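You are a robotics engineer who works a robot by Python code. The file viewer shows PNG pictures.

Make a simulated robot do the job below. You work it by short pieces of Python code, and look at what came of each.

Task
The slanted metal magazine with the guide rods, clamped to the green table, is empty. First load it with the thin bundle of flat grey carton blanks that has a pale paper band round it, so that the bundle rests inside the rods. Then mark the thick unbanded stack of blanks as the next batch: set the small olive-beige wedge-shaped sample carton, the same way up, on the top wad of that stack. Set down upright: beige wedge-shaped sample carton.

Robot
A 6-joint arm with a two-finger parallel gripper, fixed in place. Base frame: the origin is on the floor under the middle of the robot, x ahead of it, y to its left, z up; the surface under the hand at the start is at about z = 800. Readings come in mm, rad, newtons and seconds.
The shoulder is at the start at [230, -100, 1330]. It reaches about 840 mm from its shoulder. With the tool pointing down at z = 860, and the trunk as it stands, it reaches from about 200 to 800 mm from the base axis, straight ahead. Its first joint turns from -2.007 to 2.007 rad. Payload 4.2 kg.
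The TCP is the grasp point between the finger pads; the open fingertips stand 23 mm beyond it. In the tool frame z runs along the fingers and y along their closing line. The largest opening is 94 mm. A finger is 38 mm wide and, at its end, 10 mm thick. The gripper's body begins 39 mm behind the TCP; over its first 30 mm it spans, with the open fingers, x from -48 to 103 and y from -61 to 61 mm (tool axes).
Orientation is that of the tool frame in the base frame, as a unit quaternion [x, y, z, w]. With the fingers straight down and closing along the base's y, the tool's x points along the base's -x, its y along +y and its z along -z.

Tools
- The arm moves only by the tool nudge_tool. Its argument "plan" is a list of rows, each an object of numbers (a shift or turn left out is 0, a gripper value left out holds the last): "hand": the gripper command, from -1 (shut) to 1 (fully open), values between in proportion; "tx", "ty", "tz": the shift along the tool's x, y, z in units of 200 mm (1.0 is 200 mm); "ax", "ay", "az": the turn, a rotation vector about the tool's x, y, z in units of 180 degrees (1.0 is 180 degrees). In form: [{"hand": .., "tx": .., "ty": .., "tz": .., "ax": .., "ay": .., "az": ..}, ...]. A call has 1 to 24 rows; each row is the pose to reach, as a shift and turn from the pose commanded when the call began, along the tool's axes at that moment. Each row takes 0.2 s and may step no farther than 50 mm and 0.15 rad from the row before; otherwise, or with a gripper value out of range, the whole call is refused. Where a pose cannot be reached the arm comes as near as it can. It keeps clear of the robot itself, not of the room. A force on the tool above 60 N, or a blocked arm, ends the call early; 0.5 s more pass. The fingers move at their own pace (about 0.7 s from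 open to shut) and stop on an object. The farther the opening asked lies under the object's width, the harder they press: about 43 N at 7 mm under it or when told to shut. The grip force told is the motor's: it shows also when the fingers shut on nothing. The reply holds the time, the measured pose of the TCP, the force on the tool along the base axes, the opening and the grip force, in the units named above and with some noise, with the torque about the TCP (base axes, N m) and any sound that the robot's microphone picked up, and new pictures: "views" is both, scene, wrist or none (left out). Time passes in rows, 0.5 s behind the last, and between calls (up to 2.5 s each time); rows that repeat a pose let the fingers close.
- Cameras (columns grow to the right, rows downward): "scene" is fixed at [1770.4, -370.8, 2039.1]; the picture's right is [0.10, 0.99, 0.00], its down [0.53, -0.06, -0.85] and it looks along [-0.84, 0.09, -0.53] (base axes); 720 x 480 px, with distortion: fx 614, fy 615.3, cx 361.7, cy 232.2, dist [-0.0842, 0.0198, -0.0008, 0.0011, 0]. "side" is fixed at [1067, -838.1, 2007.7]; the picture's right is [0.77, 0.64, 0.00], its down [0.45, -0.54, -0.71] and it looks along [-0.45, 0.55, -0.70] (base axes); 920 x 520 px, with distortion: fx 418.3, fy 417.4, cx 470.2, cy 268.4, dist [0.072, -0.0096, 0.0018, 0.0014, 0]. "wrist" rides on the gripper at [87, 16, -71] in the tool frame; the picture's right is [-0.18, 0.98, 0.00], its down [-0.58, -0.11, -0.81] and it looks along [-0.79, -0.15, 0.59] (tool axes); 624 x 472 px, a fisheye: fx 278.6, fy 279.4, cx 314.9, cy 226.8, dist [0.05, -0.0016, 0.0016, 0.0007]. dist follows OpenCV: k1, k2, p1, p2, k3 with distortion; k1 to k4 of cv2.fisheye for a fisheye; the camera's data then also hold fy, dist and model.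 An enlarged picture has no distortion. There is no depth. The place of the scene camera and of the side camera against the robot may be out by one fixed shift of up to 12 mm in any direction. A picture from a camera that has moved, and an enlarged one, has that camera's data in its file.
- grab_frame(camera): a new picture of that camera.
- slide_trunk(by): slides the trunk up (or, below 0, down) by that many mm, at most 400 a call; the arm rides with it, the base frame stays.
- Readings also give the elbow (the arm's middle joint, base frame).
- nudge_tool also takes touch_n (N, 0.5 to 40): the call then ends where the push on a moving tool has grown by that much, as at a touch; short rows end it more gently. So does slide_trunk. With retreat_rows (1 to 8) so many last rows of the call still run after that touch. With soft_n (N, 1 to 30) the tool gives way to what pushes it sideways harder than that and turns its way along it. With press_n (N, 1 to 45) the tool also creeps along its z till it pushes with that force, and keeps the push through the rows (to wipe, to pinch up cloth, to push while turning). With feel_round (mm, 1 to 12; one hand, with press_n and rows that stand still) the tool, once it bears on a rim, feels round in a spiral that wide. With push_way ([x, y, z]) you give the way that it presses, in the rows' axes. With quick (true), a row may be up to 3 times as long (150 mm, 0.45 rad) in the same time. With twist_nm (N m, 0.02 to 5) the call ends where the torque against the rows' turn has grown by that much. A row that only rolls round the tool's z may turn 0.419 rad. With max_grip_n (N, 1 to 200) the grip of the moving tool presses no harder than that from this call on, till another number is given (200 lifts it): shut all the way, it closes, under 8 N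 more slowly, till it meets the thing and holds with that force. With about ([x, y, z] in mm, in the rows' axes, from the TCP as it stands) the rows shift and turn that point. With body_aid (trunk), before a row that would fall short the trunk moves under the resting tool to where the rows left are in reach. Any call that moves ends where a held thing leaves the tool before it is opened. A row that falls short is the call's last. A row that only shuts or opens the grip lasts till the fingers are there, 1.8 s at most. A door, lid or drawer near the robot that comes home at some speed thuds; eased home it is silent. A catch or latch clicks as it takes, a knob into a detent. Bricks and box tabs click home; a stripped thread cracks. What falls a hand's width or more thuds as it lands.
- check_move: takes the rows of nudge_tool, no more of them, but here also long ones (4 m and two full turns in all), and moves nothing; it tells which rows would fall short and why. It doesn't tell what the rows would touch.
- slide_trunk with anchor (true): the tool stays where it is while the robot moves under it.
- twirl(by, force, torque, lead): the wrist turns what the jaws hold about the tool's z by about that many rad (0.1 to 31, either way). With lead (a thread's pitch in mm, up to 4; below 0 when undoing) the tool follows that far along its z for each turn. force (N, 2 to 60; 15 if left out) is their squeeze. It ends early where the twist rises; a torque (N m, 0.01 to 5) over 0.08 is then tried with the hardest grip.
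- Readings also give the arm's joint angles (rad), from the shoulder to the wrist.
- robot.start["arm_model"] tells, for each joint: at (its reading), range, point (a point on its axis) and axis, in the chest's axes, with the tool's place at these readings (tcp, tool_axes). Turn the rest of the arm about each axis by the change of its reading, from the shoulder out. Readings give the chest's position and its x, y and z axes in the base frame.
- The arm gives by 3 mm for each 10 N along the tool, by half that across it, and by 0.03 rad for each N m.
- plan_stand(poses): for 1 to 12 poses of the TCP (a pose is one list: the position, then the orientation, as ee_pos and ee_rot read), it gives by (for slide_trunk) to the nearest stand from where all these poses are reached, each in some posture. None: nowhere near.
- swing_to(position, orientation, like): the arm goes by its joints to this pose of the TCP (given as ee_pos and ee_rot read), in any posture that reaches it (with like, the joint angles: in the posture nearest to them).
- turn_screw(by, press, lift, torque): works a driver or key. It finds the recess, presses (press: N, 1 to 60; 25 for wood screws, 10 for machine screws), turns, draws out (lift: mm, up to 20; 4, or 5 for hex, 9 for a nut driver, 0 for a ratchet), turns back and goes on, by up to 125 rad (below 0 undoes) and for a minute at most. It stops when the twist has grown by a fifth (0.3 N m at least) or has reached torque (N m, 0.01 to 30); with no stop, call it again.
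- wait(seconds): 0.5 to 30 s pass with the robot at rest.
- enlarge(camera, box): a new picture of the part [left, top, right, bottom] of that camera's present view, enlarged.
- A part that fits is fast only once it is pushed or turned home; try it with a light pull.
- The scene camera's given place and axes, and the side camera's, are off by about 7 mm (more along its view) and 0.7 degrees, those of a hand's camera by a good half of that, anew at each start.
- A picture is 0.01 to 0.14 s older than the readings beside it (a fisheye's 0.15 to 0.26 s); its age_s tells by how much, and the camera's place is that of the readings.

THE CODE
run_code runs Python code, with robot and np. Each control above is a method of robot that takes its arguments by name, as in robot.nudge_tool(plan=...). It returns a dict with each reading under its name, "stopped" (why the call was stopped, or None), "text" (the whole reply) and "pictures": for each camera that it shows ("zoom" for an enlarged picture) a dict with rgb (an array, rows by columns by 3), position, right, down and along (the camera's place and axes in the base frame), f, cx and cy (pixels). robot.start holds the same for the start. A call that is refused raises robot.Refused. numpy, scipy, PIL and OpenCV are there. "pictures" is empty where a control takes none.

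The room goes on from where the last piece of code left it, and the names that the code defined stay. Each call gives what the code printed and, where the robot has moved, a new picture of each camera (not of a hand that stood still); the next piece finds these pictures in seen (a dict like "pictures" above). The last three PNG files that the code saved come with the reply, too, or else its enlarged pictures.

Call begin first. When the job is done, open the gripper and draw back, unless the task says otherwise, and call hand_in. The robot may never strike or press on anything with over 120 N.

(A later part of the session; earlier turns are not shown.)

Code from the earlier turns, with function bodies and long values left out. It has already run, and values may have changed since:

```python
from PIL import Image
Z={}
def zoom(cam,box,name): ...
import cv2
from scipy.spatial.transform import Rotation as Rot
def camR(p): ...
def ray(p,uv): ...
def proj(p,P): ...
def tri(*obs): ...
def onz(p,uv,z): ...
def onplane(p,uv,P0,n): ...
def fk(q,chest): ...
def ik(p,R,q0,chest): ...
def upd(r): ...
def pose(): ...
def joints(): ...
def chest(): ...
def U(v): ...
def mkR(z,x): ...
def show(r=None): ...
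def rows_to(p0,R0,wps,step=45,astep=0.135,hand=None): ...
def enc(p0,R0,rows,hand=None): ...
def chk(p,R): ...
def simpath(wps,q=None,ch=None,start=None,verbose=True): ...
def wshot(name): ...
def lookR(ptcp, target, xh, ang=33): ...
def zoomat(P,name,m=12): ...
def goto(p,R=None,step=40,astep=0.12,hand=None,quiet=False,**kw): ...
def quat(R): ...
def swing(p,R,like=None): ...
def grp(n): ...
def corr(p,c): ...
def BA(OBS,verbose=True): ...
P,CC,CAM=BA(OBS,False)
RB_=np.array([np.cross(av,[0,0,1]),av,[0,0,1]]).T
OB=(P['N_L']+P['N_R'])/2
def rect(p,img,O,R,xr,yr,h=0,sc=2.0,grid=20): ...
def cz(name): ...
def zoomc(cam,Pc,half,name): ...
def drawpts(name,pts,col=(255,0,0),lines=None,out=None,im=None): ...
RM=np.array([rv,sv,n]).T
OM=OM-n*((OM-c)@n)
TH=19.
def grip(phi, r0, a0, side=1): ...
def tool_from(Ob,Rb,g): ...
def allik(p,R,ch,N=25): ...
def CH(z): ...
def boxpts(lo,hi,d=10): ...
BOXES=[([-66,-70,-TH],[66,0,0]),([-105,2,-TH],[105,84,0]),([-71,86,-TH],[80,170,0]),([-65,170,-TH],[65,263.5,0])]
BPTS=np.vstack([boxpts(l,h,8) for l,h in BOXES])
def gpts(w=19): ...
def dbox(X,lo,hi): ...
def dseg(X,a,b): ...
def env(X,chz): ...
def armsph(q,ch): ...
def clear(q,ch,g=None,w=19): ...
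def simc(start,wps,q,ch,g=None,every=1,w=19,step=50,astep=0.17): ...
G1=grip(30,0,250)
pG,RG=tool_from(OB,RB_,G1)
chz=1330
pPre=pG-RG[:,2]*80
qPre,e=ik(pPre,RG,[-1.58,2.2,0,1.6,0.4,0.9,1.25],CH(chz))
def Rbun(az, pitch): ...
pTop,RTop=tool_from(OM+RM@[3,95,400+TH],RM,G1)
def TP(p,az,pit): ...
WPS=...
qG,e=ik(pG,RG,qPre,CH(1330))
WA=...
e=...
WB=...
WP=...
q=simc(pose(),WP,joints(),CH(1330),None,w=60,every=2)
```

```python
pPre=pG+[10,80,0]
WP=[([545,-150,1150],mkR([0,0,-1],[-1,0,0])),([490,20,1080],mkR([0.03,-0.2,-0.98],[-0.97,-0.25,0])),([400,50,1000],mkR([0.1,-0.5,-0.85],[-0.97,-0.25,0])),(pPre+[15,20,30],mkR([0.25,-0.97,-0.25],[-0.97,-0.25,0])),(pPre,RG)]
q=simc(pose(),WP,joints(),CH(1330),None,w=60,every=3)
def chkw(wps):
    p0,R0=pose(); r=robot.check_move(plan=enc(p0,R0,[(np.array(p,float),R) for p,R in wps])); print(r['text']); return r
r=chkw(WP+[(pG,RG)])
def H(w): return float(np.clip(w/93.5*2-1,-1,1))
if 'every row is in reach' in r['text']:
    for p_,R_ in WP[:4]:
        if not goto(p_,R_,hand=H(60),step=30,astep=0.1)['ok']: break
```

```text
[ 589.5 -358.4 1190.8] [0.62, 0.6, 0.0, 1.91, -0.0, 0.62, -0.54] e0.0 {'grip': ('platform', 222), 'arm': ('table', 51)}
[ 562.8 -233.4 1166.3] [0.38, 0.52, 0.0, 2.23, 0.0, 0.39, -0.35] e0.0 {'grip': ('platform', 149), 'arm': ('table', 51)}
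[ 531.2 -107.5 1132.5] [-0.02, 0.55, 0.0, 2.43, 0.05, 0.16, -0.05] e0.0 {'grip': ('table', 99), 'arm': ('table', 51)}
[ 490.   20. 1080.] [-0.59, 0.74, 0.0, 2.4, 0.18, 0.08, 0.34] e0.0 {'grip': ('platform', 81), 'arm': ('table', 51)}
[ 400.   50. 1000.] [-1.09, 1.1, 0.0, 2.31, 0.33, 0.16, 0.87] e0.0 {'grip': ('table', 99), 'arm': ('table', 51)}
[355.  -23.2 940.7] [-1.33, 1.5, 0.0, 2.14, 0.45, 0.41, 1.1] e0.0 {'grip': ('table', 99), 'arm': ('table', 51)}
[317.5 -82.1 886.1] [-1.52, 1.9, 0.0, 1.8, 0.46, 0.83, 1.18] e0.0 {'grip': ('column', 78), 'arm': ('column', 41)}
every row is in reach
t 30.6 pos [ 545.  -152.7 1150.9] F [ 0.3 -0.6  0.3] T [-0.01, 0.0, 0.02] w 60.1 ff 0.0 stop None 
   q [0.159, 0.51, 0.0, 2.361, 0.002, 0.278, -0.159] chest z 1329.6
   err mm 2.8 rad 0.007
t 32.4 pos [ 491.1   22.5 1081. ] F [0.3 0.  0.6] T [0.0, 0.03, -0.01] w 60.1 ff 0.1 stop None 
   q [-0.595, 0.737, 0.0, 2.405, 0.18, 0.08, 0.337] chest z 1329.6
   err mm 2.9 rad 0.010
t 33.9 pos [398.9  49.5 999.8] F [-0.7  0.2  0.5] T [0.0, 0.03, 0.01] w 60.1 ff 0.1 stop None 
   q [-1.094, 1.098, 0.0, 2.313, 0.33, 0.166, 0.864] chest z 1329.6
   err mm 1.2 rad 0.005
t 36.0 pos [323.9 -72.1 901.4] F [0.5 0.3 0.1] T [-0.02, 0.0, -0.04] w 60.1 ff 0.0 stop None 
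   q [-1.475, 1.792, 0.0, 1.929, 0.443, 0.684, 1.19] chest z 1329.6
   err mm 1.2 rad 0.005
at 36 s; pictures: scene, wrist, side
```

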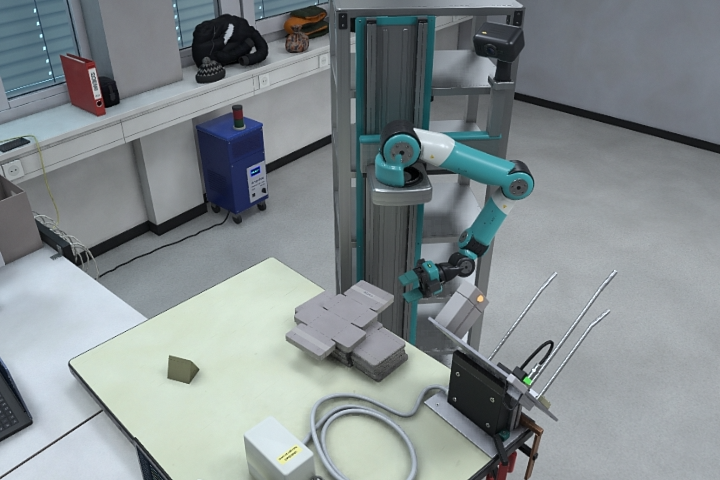

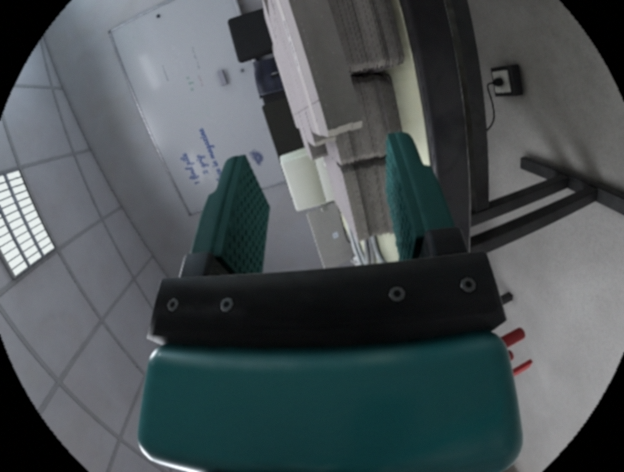

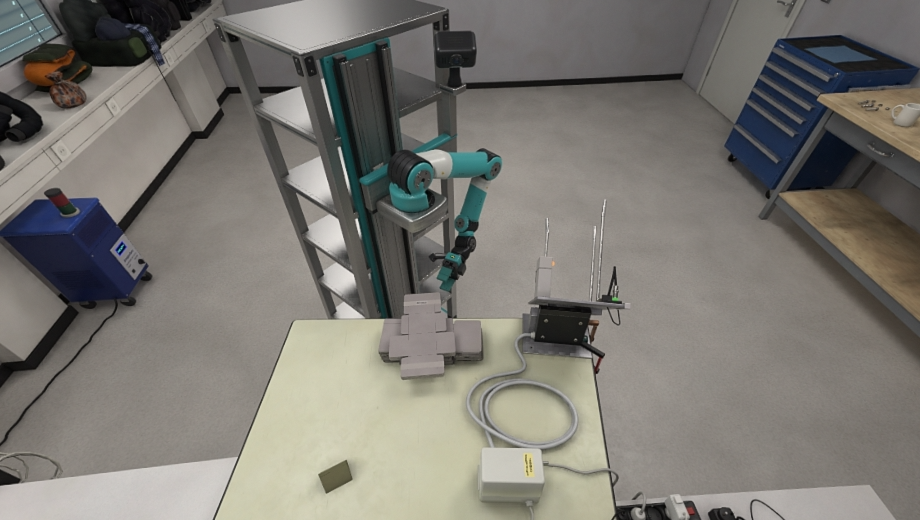

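```python
goto(pPre,RG,step=15,astep=0.06);upd(robot.wait(seconds=0.8))
OUT=np.array([[-62,-70],[62,-70],[66,-66],[66,-6],[62,-2],[46,-2],[46,2],[101,2],[105,6],[105,80],[101,84],[46,84],[46,88],[76,88],[80,92],[80,164],[76,168],[46,168],[46,172],[61,172],[65,176],[65,259.5],[61,263.5],[-59,263.5],[-63,259.5],[-63,176],[-59,172],[-46,172],[-46,168],[-67,168],[-71,164],[-71,92],[-67,88],[-46,88],[-46,84],[-101,84],[-105,80],[-105,6],[-101,2],[-46,2],[-46,-2],[-62,-2],[-66,-6],[-66,-66]],float)
def overlay(name,Ob,Rb,out=None,both=True):
    N=len(OUT);L=[(i,(i+1)%N) for i in range(N)];p=cz(name);im=np.ascontiguousarray(p['rgb']).copy()
    for h,col in ([(0,(255,0,0)),(-TH,(0,255,255))] if both else [(0,(255,0,0))]):
        X=Ob+np.c_[OUT,np.full(N,h)]@Rb.T;uv=proj(p,X);ok=((X-p['position'])@p['along'])>5
        for a,b in L:
            if ok[a] and ok[b]: cv2.line(im,tuple(np.round(uv[a]*16).astype(int).tolist()),tuple(np.round(uv[b]*16).astype(int).tolist()),col,1,cv2.LINE_AA,4)
    Image.fromarray(im).save((out or name+'_o')+'.png');return im
zoom('wrist',[230,0,430,230],'w_pre');overlay('w_pre',OB,RB_)
r=upd(robot.wait(seconds=1.5));print(r['text'])
```

```text
t 37.4 pos [313.  -93.2 872.9] F [ 0.9 -0.8 -0.5] T [-0.01, 0.03, 0.0] w 60.1 ff 0.1 stop None 
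   q [-1.56, 1.998, 0.0, 1.682, 0.48, 0.969, 1.162] chest z 1329.6
   err mm 3.6 rad 0.007
w_pre (624, 624, 3) 576.0 267.2 616.9
clock: 39.7
ee_pos: [313.0, -93.3, 872.9]
ee_rot: [-0.09, 0.704, -0.699, 0.088]
ft_force: [-0.5, 0.3, -0.8]
mean force: [-0.1, 0.0, 0.0]
wrist_torque: [-0.01, 0.01, 0.01]
grip_width: 60.1
finger_force: 0.0
joint angles: [-1.559, 1.998, 0.0, 1.682, 0.48, 0.969, 1.162]
elbow: [233.3, 202.3, 1152.6]
trunk travel left (down, up): [-925.0, 65.0]
chest position: [229.3, 0.1, 1329.6]
chest axes: [[1.0, 0.0, 0.0], [0.0, 1.0, 0.0], [0.0, 0.0, 1.0]]
at 40 s; pictures: scene, wrist, side, w_pre.png, w_pre_o.png
```

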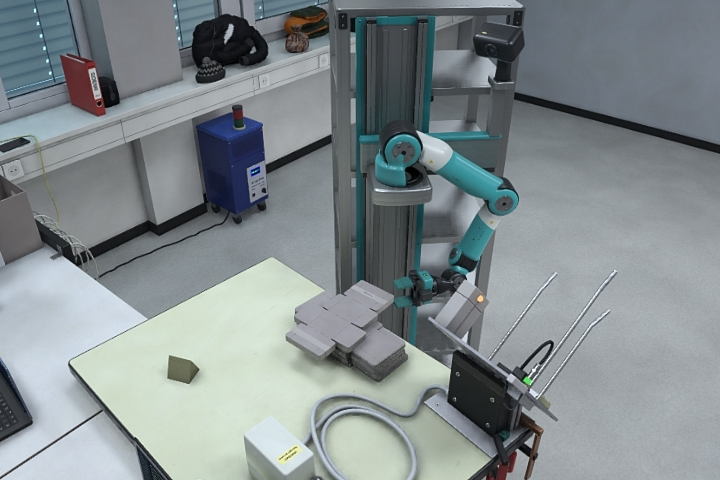

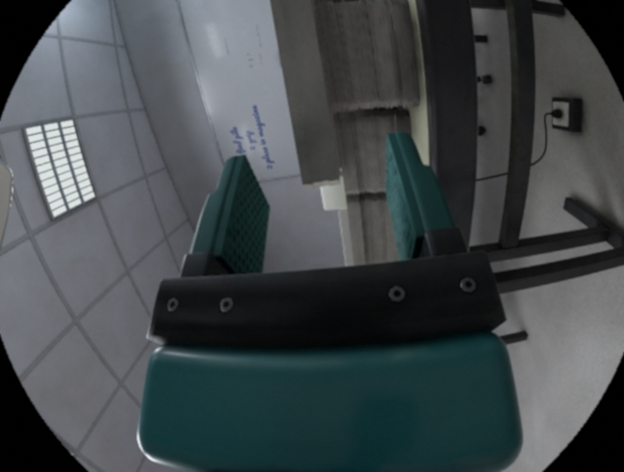

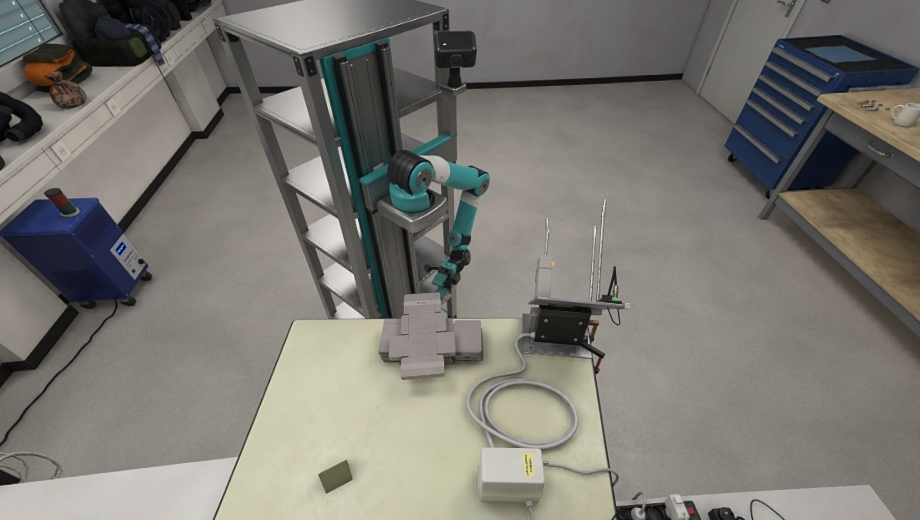

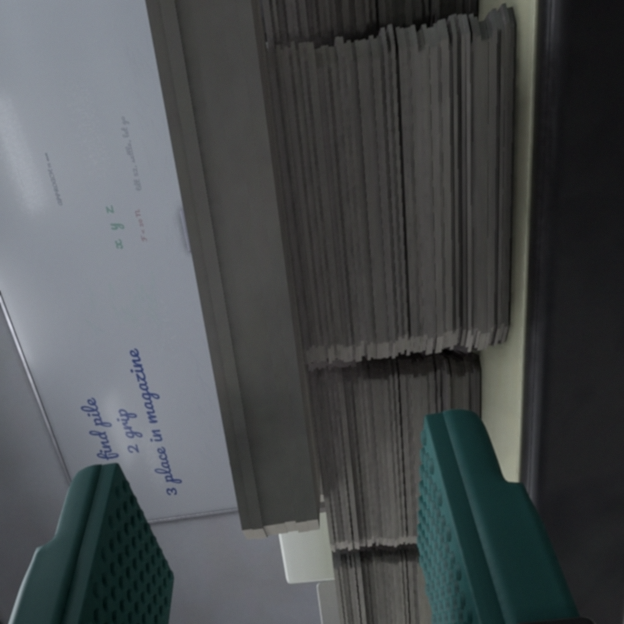

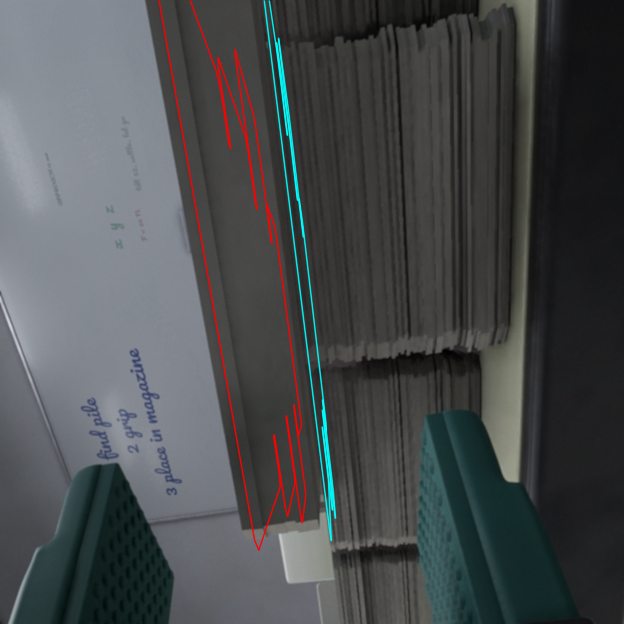

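```python
OB=OB+[0,0,1.8]
pG,RG=tool_from(OB,RB_,G1)
r=goto(pG+[0,6,0],RG,step=10,touch_n=4)
upd(robot.wait(seconds=0.6))
print('tcp in bundle frame',RB_.T@(pose()[0]-OB))
zoom('wrist',[200,60,440,300],'w_pre2');overlay('w_pre2',OB,RB_)
zoomc('side',pG,35,'s_g');zoomc('scene',pG,35,'c_g')
```

```text
t 43.0 pos [ 297.4 -163.9  871.9] F [-0.4  0.1 -0.1] T [0.02, -0.04, 0.0] w 60.1 ff 0.0 stop None 
   q [-1.595, 2.096, 0.0, 1.784, 0.344, 0.805, 1.325] chest z 1329.6
   err mm 3.6 rad 0.006
tcp in bundle frame [  4.2 258.  -10.7]
w_pre2 (624, 624, 3) 610.4 296.8 442.5
s_g (518, 920, 3) 3092.5 822.1 47.6
c_g (482, 720, 3) 4198.9 272.3 -161.4
at 44 s; pictures: scene, wrist, side, w_pre2_o.png, s_g.png, c_g.png
```

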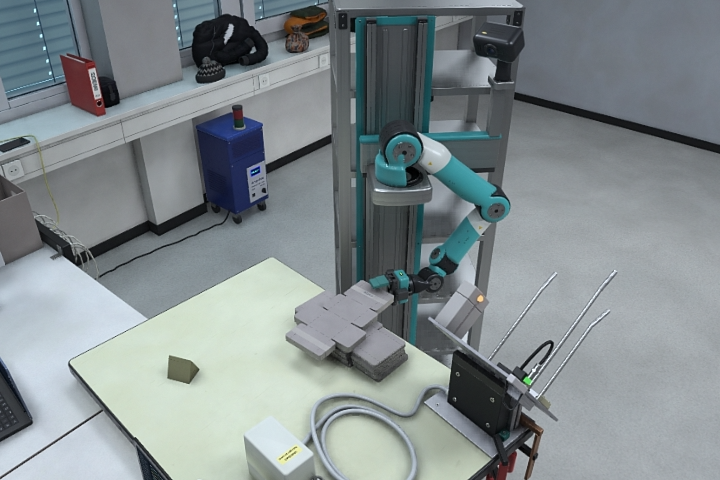

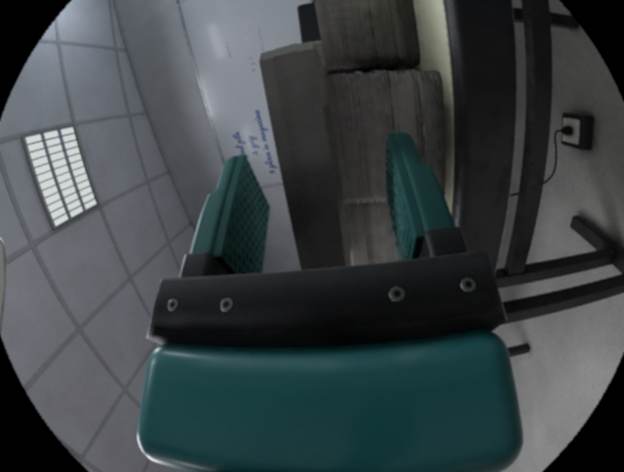

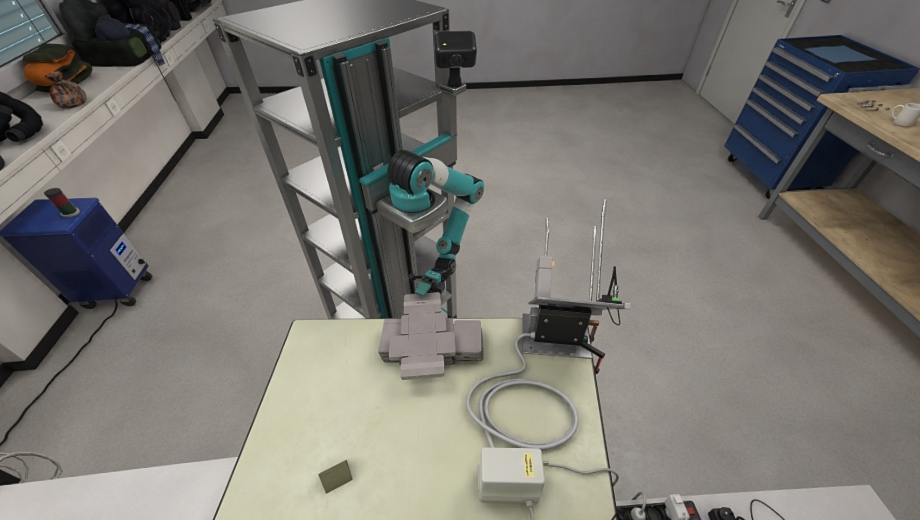

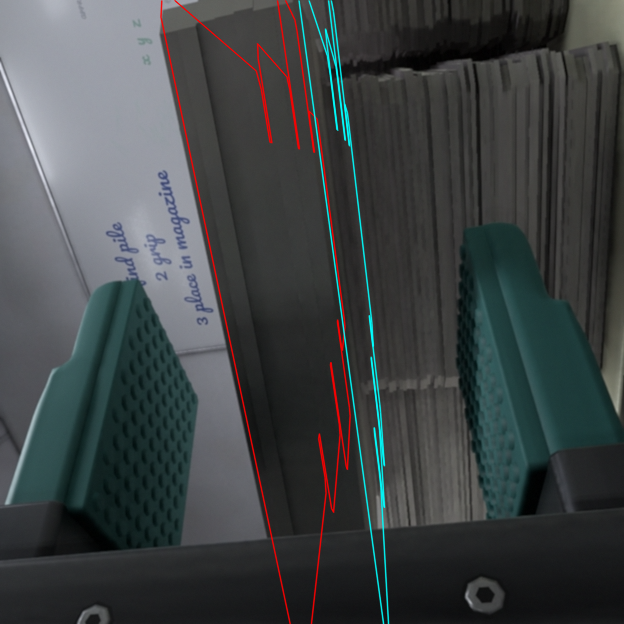

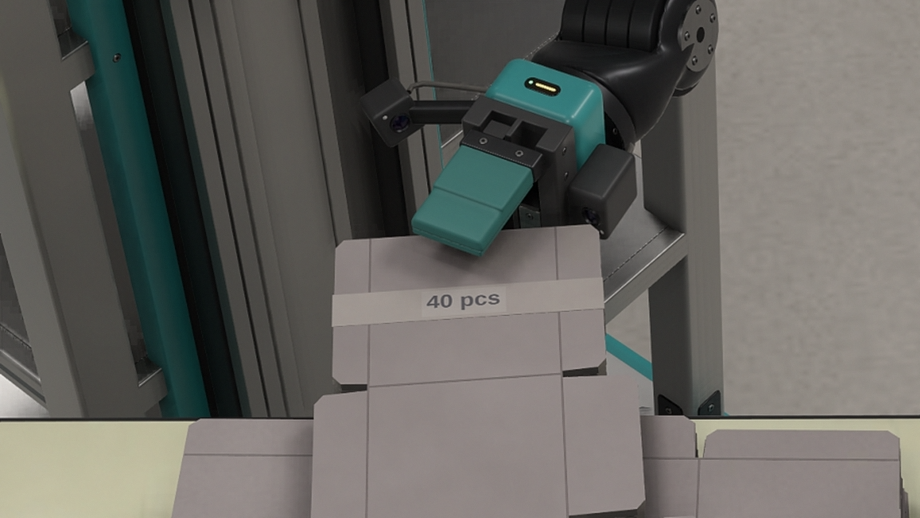

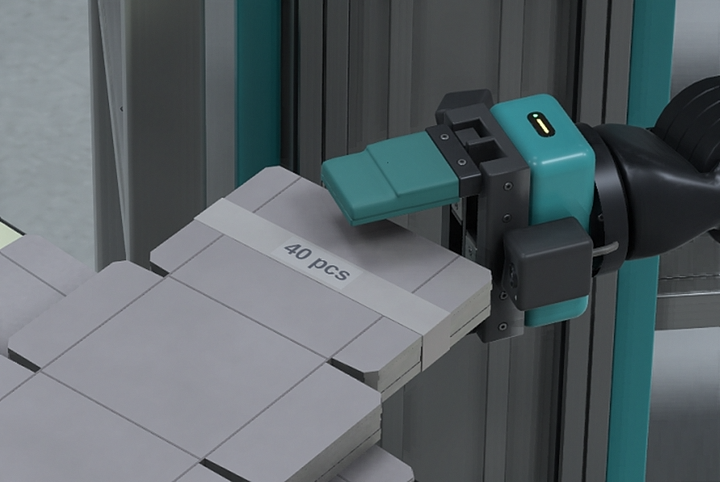

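```python
def rel(dp,rotv=(0,0,0),n=None,hand=None,hold=0,about=None,quiet=False,**kw):
    # shift dp (base frame), rotation rotv (base frame) about point 'about' (default TCP), relative to commanded pose
    p0,R0=pose();dp=np.array(dp,float);rotv=np.array(rotv,float);c=p0 if about is None else np.array(about,float)
    n=n or max(1,int(np.ceil(max(np.linalg.norm(dp)/10,np.linalg.norm(rotv)/0.03))))
    rows=[]
    for k in range(1,n+1):
        Rk=Rot.from_rotvec(rotv*k/n).as_matrix();rows.append((c+Rk@(p0-c)+dp*k/n,Rk@R0))
    rows+=rows[-1:]*hold
    r=upd(robot.nudge_tool(plan=enc(p0,R0,rows,hand),**kw))
    if not quiet: show(r)
    return r
rel(RB_@[-0.5,-7.5,1.2],n=4,touch_n=2.5)
print('tcp in bundle frame',RB_.T@(pose()[0]-OB))
rel([0,0,0],n=1,hand=H(30),hold=3)
rel([0,0,0],n=1,hand=-1,hold=5)
print('tcp in bundle frame',RB_.T@(pose()[0]-OB))
p_c,R_c=pose()
zoomc('scene',OB+RB_@[0,100,0],60,'c_g')
```

```text
t 44.7 pos [ 304.2 -171.2  873.6] F [ 0.4 -0.4 -1.1] T [-0.02, 0.02, -0.05] w 60.1 ff 0.2 stop None 
   q [-1.567, 2.101, 0.0, 1.794, 0.374, 0.782, 1.307] chest z 1329.6
tcp in bundle frame [  3.6 247.7  -8.8]
t 45.9 pos [ 304.2 -171.1  873.5] F [0.  0.3 0.2] T [0.03, 0.0, 0.01] w 30.0 ff 0.1 stop None 
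   q [-1.569, 2.101, 0.0, 1.794, 0.374, 0.782, 1.307] chest z 1329.6
t 47.9 pos [ 302.9 -170.5  874.6] F [0.2 0.5 6.1] T [0.06, 0.12, -0.03] w 19.7 ff 42.7 stop None 
   q [-1.569, 2.1, 0.0, 1.799, 0.372, 0.78, 1.304] chest z 1329.6
tcp in bundle frame [  3.1 249.1  -7.8]
c_g (482, 720, 3) 2438.6 439.1 -81.5
at 48 s; pictures: scene, wrist, side, c_g.png
```

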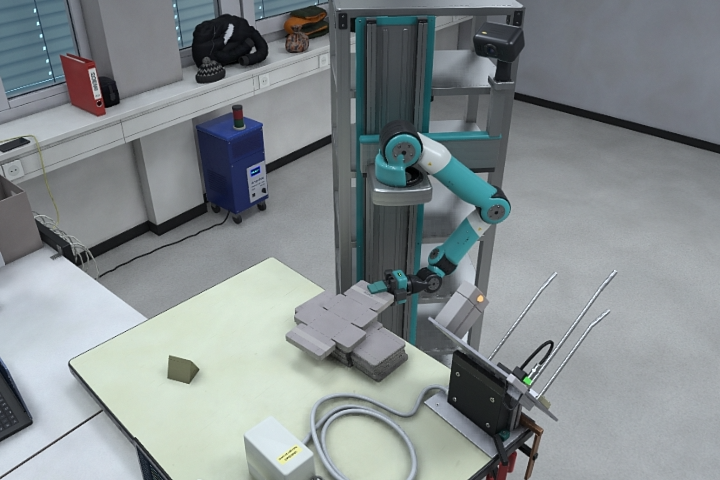

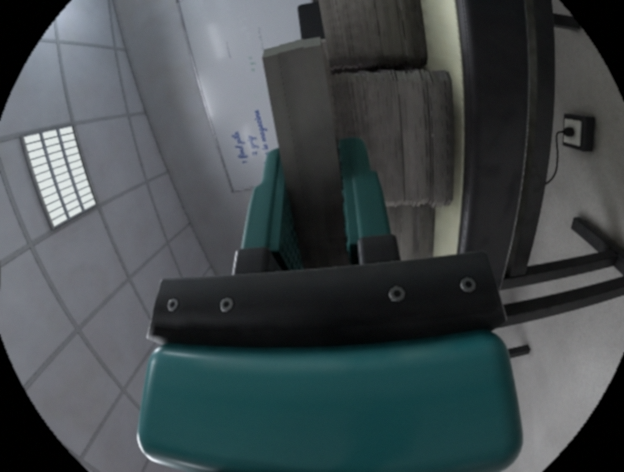

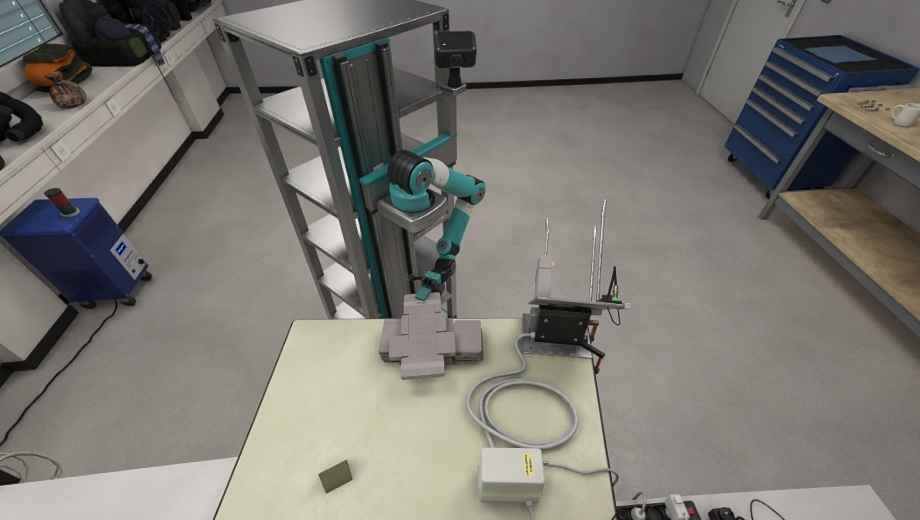

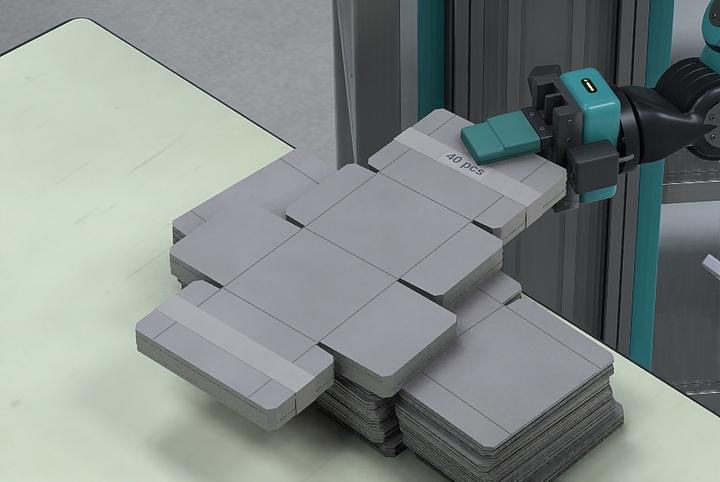

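```python
for i in range(3):
    rel([0,0,10],n=4,hold=2)
r=upd(robot.wait(seconds=1.5));print(r['text'])
zoomc('scene',OB+RB_@[0,100,0],60,'c_g')
zoomc('side',OB+RB_@[0,100,0],60,'s_g')
```

```text
t 49.2 pos [ 302.8 -170.   881.8] F [ 0.3 -0.9 -5.8] T [0.64, 0.68, 0.01] w 19.7 ff 42.9 stop None 
   q [-1.56, 2.072, 0.0, 1.848, 0.365, 0.733, 1.304] chest z 1329.5
t 51.2 pos [ 302.4 -169.4  893.6] F [ 0.1  0.  -7.6] T [0.81, 0.83, -0.01] w 19.7 ff 43.2 stop None 
   q [-1.564, 2.056, 0.0, 1.876, 0.365, 0.745, 1.325] chest z 1329.6
t 52.5 pos [ 303.3 -169.2  903.9] F [ 0.5  0.1 -7.2] T [0.85, 0.82, 0.0] w 19.7 ff 42.7 stop None 
   q [-1.564, 2.033, 0.0, 1.913, 0.363, 0.733, 1.326] chest z 1329.5
clock: 54.0
ee_pos: [303.3, -169.2, 903.8]
ee_rot: [0.09, -0.701, 0.701, -0.092]
ft_force: [0.5, -0.8, -8.0]
mean force: [-0.1, -0.1, -7.26]
wrist_torque: [0.82, 0.85, 0.02]
grip_width: 19.7
finger_force: 43.5
joint angles: [-1.564, 2.035, 0.0, 1.913, 0.363, 0.733, 1.326]
elbow: [229.8, 197.8, 1140.2]
trunk travel left (down, up): [-925.0, 65.0]
chest position: [229.5, -0.0, 1329.5]
chest axes: [[1.0, 0.0, -0.0002], [0.0, 1.0, 0.0001], [0.0002, -0.0001, 1.0]]
c_g (482, 720, 3) 2438.6 439.1 -81.5
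s_g (518, 920, 3) 1813.6 668.6 -2.3
at 54 s; pictures: scene, wrist, side, c_g.png, s_g.png
```

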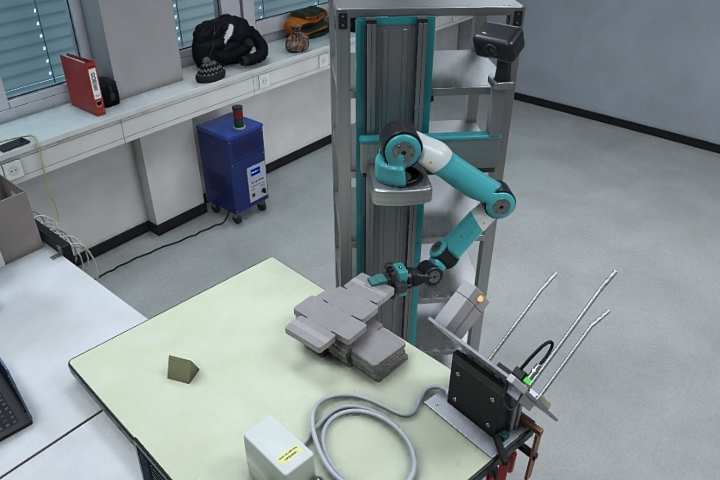

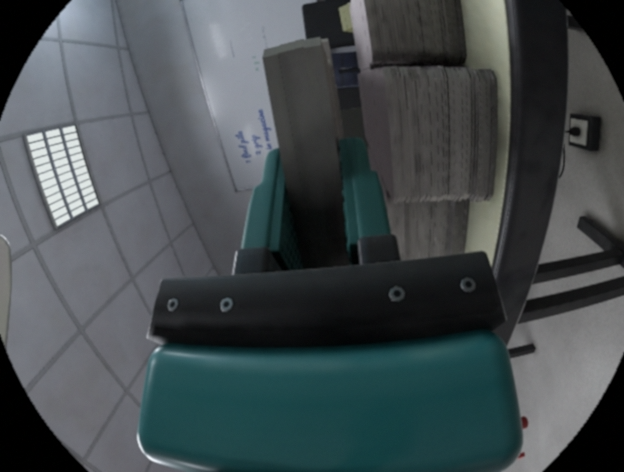

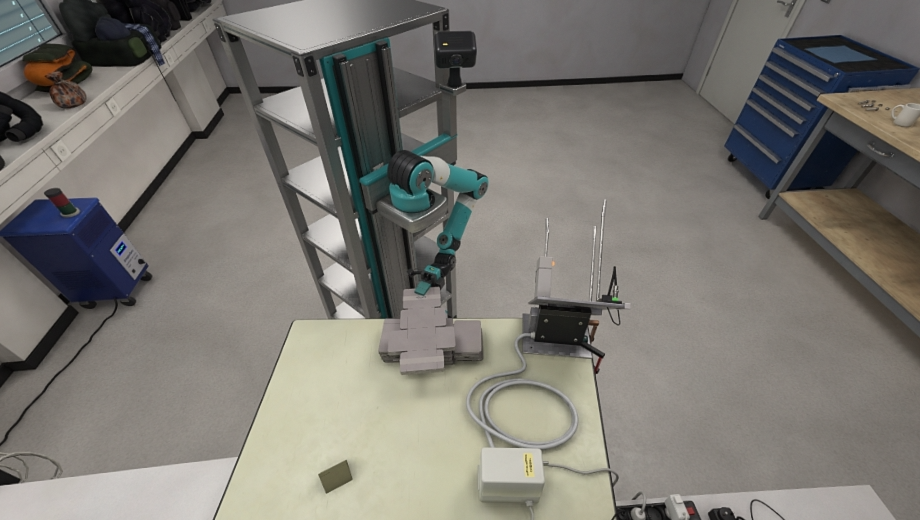

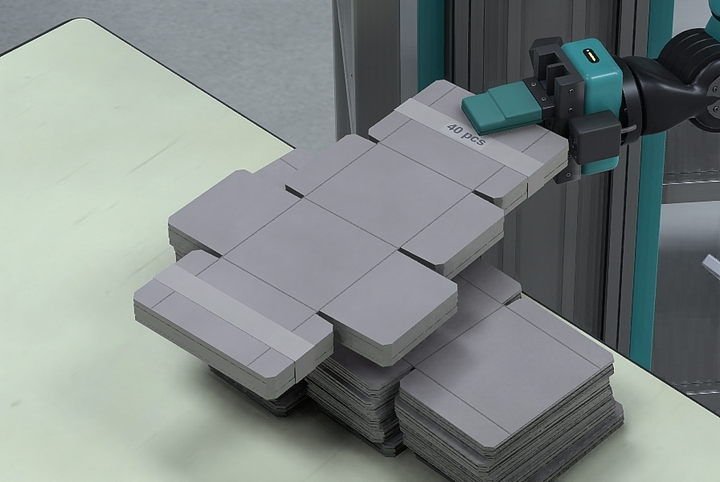

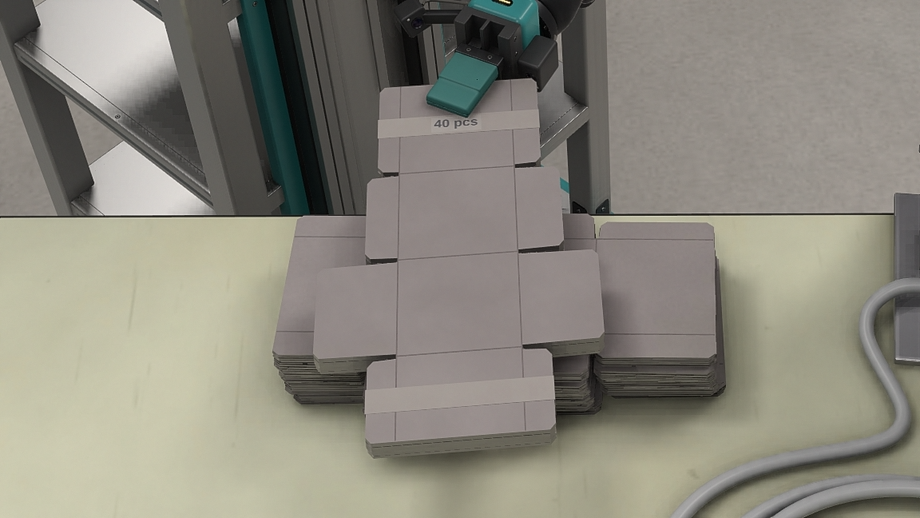

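```python
TH=20.
Rg_=RB_.T@R_c;print(Rg_.round(3).tolist())
zt=Rg_[:,2];phi=np.degrees(np.arctan2(-zt[0],-zt[1]));print(phi)
G1=grip(phi,3.1,249.1)
pTop,RTop=tool_from(OM+RM@[3,96,400+TH],RM,G1)
p0,R0=pose()
WA=[(p0+[0,0,25],RG),TP([400,-190,965],45,6),TP([490,-220,1045],45,27),TP([550,-260,1165],50,55),TP([590,-280,1300],65,80)]
q=simc((p0,R0),WA,joints(),CH(1330),G1,every=100)
for czz in [1330,1270]:
  for WB in ([TP([600,-270,1320],120,80),TP([600,-230,1380],165,68),TP([600,-120,1460],195,58),TP([590,60,1480],210,53),TP([605,200,1430],212.8,51),(pTop,RTop)],):
    print('---',czz)
    q2,e=ik(*WA[-1],q,CH(czz));simc(WA[-1],WB,q2,CH(czz),G1,every=2)
```

```text
[[-0.867, 0.0, -0.498], [0.498, -0.002, -0.867], [-0.001, -1.0, 0.002]]
29.88684218461286
[ 303.3 -169.2  928.8] [-1.56, 1.98, 0.0, 2.01, 0.36, 0.69, 1.34] e0.0 {'grip': ('stack', 56), 'arm': ('column', 35), 'bundle': ('stack', 57)}
--- 1330
[ 591.7 -278.3 1303.3] [0.11, 0.32, 0.0, 2.1, 0.65, 0.54, -1.75] e0.0 {'grip': ('sbox', 249), 'arm': ('table', 51), 'bundle': ('arm', 99)}
[ 595. -275. 1310.] [0.15, 0.24, 0.0, 2.18, 0.52, 0.39, -2.0] e0.0 {'grip': ('sbox', 252), 'arm': ('table', 51), 'bundle': ('arm', 99)}
[ 598.3 -271.7 1316.7] [0.23, 0.17, 0.0, 2.24, 0.35, 0.28, -2.29] e0.0 {'grip': ('platform', 252), 'arm': ('table', 51), 'bundle': ('arm', 99)}
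[ 600. -262. 1332.] [0.36, 0.09, 0.0, 2.26, 0.09, 0.25, -2.6] e0.0 {'grip': ('platform', 258), 'arm': ('table', 51), 'bundle': ('arm', 99)}
[ 600. -246. 1356.] [0.53, 0.04, 0.0, 2.25, -0.25, 0.32, -2.87] e0.0 {'grip': ('sbox', 260), 'arm': ('table', 51), 'bundle': ('plate', 91)}
[ 600. -230. 1380.] [0.65, 0.05, 0.0, 2.15, -0.57, 0.47, -3.0] e14.9 {'grip': ('sbox', 265), 'arm': ('table', 51), 'bundle': ('plate', 21)}
[ 600.  -202.5 1400. ] [0.65, 0.04, 0.0, 2.11, -0.71, 0.56, -3.0] e11.1 {'grip': ('sbox', 264), 'arm': ('table', 51), 'bundle': ('sbox', 7)}
[ 600. -175. 1420.] [0.65, 0.05, 0.0, 2.08, -0.85, 0.63, -3.0] e3.2 {'grip': ('sbox', 266), 'arm': ('table', 51), 'bundle': ('sbox', -2)}
[ 600. -120. 1460.] [0.59, 0.09, 0.0, 1.94, -1.14, 0.73, -2.88] e0.0 {'grip': ('sbox', 273), 'arm': ('table', 51), 'bundle': ('sbox', 56)}
[ 595.  -30. 1470.] [0.35, 0.06, 0.0, 1.96, -1.13, 0.69, -2.78] e0.0 {'grip': ('table', 99), 'arm': ('table', 51), 'bundle': ('arm', 99)}
[ 590.   60. 1480.] [0.1, 0.08, 0.0, 1.9, -1.09, 0.64, -2.67] e0.0 {'grip': ('table', 99), 'arm': ('table', 51), 'bundle': ('arm', 99)}
[ 600.   153.3 1446.7] [-0.19, 0.17, 0.0, 1.89, -0.88, 0.49, -2.65] e0.0 {'grip': ('table', 99), 'arm': ('table', 51), 'bundle': ('rods', 88)}
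[ 612.5  218.5 1398.9] [-0.36, 0.32, 0.0, 1.85, -0.75, 0.36, -2.67] e0.0 {'grip': ('table', 99), 'arm': ('table', 51), 'bundle': ('rods', 62)}
[ 627.6  255.6 1336.6] [-0.43, 0.48, 0.0, 1.82, -0.67, 0.23, -2.72] e0.0 {'grip': ('table', 99), 'arm': ('table', 51), 'bundle': ('rods', 38)}
--- 1270
[ 591.7 -278.3 1303.3] [0.1, 0.23, 0.0, 2.0, 0.74, 0.7, -1.89] e0.0 {'grip': ('sbox', 249), 'arm': ('table', 51), 'bundle': ('arm', 99)}
[ 595. -275. 1310.] [0.14, 0.14, 0.0, 2.08, 0.58, 0.57, -2.11] e0.0 {'grip': ('sbox', 252), 'arm': ('table', 51), 'bundle': ('arm', 99)}
[ 598.3 -271.7 1316.7] [0.22, 0.06, 0.0, 2.14, 0.38, 0.47, -2.37] e0.0 {'grip': ('plate', 257), 'arm': ('table', 51), 'bundle': ('arm', 99)}
[ 600. -262. 1332.] [0.36, -0.01, 0.0, 2.16, 0.1, 0.45, -2.62] e0.0 {'grip': ('sbox', 259), 'arm': ('table', 51), 'bundle': ('arm', 99)}
[ 600. -246. 1356.] [0.53, -0.05, 0.0, 2.13, -0.28, 0.52, -2.81] e0.0 {'grip': ('sbox', 260), 'arm': ('table', 51), 'bundle': ('plate', 91)}
[ 600. -230. 1380.] [0.69, -0.01, 0.0, 2.04, -0.66, 0.62, -2.94] e0.0 {'grip': ('sbox', 264), 'arm': ('table', 51), 'bundle': ('plate', 31)}
[ 600. -175. 1420.] [0.67, 0.01, 0.0, 1.91, -0.99, 0.75, -2.82] e0.0 {'grip': ('sbox', 264), 'arm': ('table', 51), 'bundle': ('sbox', -1)}
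[ 600. -120. 1460.] [0.61, 0.09, 0.0, 1.72, -1.35, 0.8, -2.6] e0.0 {'grip': ('sbox', 273), 'arm': ('table', 51), 'bundle': ('sbox', 56)}
[ 595.  -30. 1470.] [0.37, 0.06, 0.0, 1.74, -1.32, 0.77, -2.51] e0.0 {'grip': ('table', 99), 'arm': ('table', 51), 'bundle': ('arm', 99)}
[ 590.   60. 1480.] [0.11, 0.08, 0.0, 1.68, -1.27, 0.72, -2.41] e0.0 {'grip': ('table', 99), 'arm': ('table', 51), 'bundle': ('arm', 99)}
[ 600.   153.3 1446.7] [-0.17, 0.15, 0.0, 1.71, -0.99, 0.62, -2.47] e0.0 {'grip': ('table', 99), 'arm': ('table', 51), 'bundle': ('rods', 88)}
[ 612.5  218.5 1398.9] [-0.35, 0.26, 0.0, 1.71, -0.82, 0.49, -2.53] e0.0 {'grip': ('table', 99), 'arm': ('table', 51), 'bundle': ('rods', 62)}
[ 627.6  255.6 1336.6] [-0.43, 0.4, 0.0, 1.73, -0.71, 0.36, -2.61] e0.0 {'grip': ('table', 99), 'arm': ('table', 51), 'bundle': ('rods', 38)}
at 54 s; pictures: none, as the robot has not moved
```

```python
WB=[TP([600,-290,1400],110,78),TP([595,-270,1490],150,66),TP([590,-200,1520],178,56),TP([590,-80,1520],198,52),TP([590,70,1495],210,51),TP([605,200,1430],212.8,51),(pTop,RTop)]
q2=simc(WA[-1],WB,q,CH(1330),G1,every=2)
def follow(wps,step=18,astep=0.05,hand=None,**kw):
    # smooth ease-in/out per call along waypoints
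    p0,R0=pose();fine=[(p0,R0)]+rows_to(p0,R0,wps,step/10,astep/10);i=0;N=len(fine)-1
    while i<N:
        L=min(N-i,200);n=min(24,int(np.ceil(L/10))+4)
        wgt=np.minimum(1,np.minimum(np.arange(1,n+1),np.arange(n,0,-1))/4.);cs=np.round(np.cumsum(wgt)/wgt.sum()*L).astype(int)
        rows=[fine[i+c] for c in cs];r=upd(robot.nudge_tool(plan=enc(*fine[i],rows,hand),**kw));i+=L
        e=np.linalg.norm(pose()[0]-fine[i][0]);show(r);print('   err %.1f'%e)
        if r['stopped'] or e>12: print('!!',r['text']);return False
    return True
rr=chkw(WA)
if 'every row is in reach' in rr['text']: follow(WA)
```

```text
[ 592. -282. 1320.] [0.12, 0.29, 0.0, 2.07, 0.66, 0.58, -1.79] e0.0 {'grip': ('sbox', 262), 'arm': ('table', 51), 'bundle': ('arm', 99)}
[ 596. -286. 1360.] [0.18, 0.15, 0.0, 2.1, 0.54, 0.52, -2.09] e0.0 {'grip': ('platform', 277), 'arm': ('table', 51), 'bundle': ('arm', 99)}
[ 600. -290. 1400.] [0.29, 0.04, 0.0, 2.08, 0.34, 0.52, -2.4] e0.0 {'grip': ('platform', 299), 'arm': ('table', 51), 'bundle': ('arm', 99)}
[ 598. -282. 1436.] [0.46, -0.05, 0.0, 2.06, 0.01, 0.56, -2.58] e0.0 {'grip': ('platform', 318), 'arm': ('table', 51), 'bundle': ('arm', 99)}
[ 596. -274. 1472.] [0.66, -0.07, 0.0, 1.98, -0.41, 0.65, -2.69] e0.0 {'grip': ('platform', 339), 'arm': ('table', 51), 'bundle': ('arm', 99)}
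[ 593.8 -252.5 1497.5] [0.79, -0.03, 0.0, 1.89, -0.81, 0.72, -2.68] e0.0 {'grip': ('platform', 352), 'arm': ('table', 51), 'bundle': ('arm', 99)}
[ 591.2 -217.5 1512.5] [0.83, 0.03, 0.0, 1.81, -1.15, 0.76, -2.61] e0.0 {'grip': ('platform', 358), 'arm': ('table', 51), 'bundle': ('sbox', 74)}
[ 590. -160. 1520.] [0.74, 0.07, 0.0, 1.77, -1.35, 0.76, -2.56] e0.0 {'grip': ('sbox', 344), 'arm': ('table', 51), 'bundle': ('sbox', 78)}
[ 590.  -80. 1520.] [0.54, 0.08, 0.0, 1.78, -1.41, 0.74, -2.53] e0.0 {'grip': ('sbox', 316), 'arm': ('table', 51), 'bundle': ('arm', 99)}
[ 590.    -5.  1507.5] [0.32, 0.06, 0.0, 1.85, -1.27, 0.69, -2.57] e0.0 {'grip': ('table', 99), 'arm': ('table', 51), 'bundle': ('arm', 99)}
[ 590.   70. 1495.] [0.08, 0.09, 0.0, 1.85, -1.14, 0.64, -2.58] e0.0 {'grip': ('table', 99), 'arm': ('table', 51), 'bundle': ('arm', 99)}
[ 600.   156.7 1451.7] [-0.19, 0.18, 0.0, 1.87, -0.89, 0.49, -2.63] e0.0 {'grip': ('table', 99), 'arm': ('table', 51), 'bundle': ('rods', 93)}
[ 612.5  218.5 1398.9] [-0.36, 0.32, 0.0, 1.85, -0.75, 0.36, -2.67] e0.0 {'grip': ('table', 99), 'arm': ('table', 51), 'bundle': ('rods', 62)}
[ 627.6  255.6 1336.6] [-0.43, 0.48, 0.0, 1.82, -0.67, 0.23, -2.72] e0.0 {'grip': ('table', 99), 'arm': ('table', 51), 'bundle': ('rods', 38)}
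every row is in reach
t 59.3 pos [ 520.6 -241.2 1108.8] F [ 0.1 -0.5 -7.4] T [0.59, 0.6, -0.01] w 19.7 ff 43.1 stop None 
   q [-0.253, 1.019, 0.0, 2.471, 0.979, -0.136, -0.087] chest z 1329.5
   err 1.2
t 63.7 pos [ 588.8 -279.7 1300.7] F [ 0.5  0.2 -7.8] T [0.12, 0.16, -0.04] w 19.7 ff 42.7 stop None 
   q [0.098, 0.351, 0.0, 2.063, 0.703, 0.609, -1.634] chest z 1329.5
   err 1.4
at 64 s; pictures: scene, wrist, side
```

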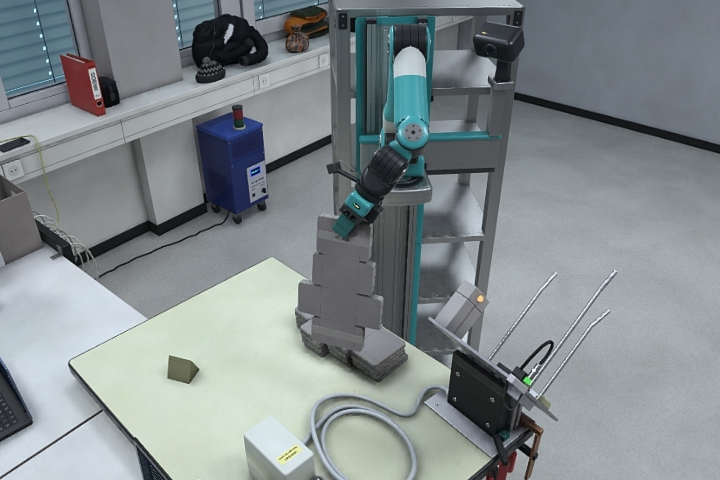

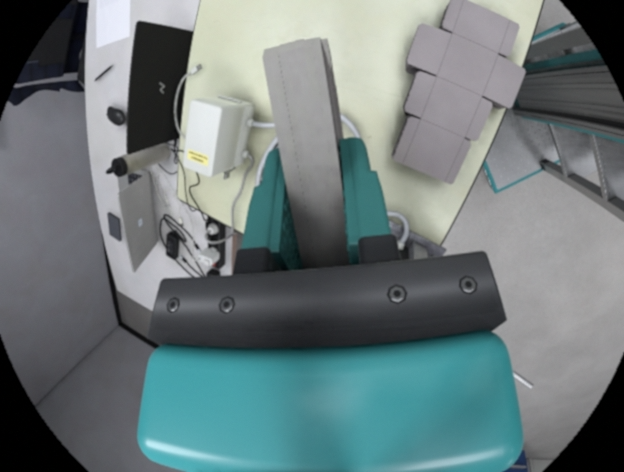

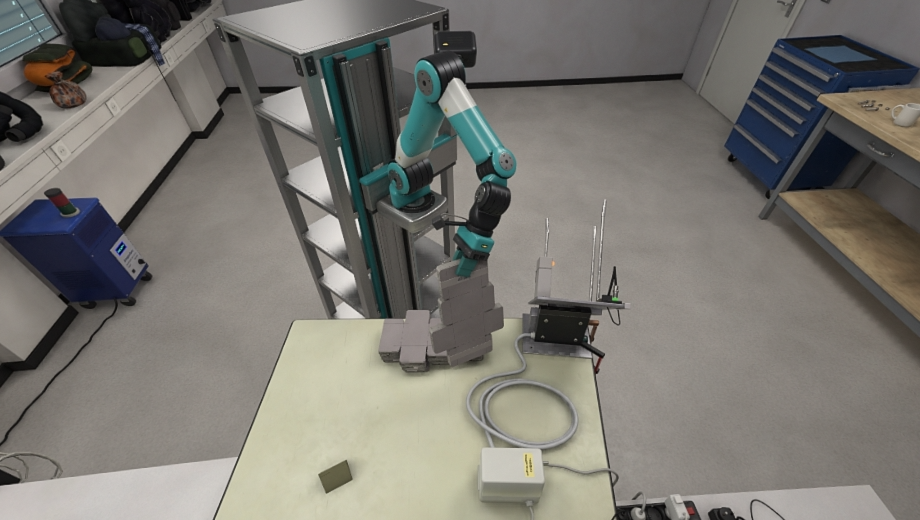

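```python
def bpose(g=None):
    g=g or G1;p,R=pose();Rb=R@g[1].T;return p-Rb@g[0],Rb
upd(robot.wait(seconds=0.8))
Ob,Rb=bpose()
zoomc('scene',Ob+Rb@[0,100,0],85,'c_h');overlay('c_h',Ob,Rb)
zoomc('side',Ob+Rb@[0,100,0],70,'s_h');overlay('s_h',Ob,Rb)
HP=[(pose(),Z['c_h'],Z['s_h'])]
rr=chkw(WB)
```

```text
c_h (482, 720, 3) 1718.3 423.3 97.3
s_h (518, 920, 3) 1551.7 468.5 98.0
every row is in reach
at 65 s; pictures: scene, wrist, side, c_h_o.png, s_h.png, s_h_o.png
```

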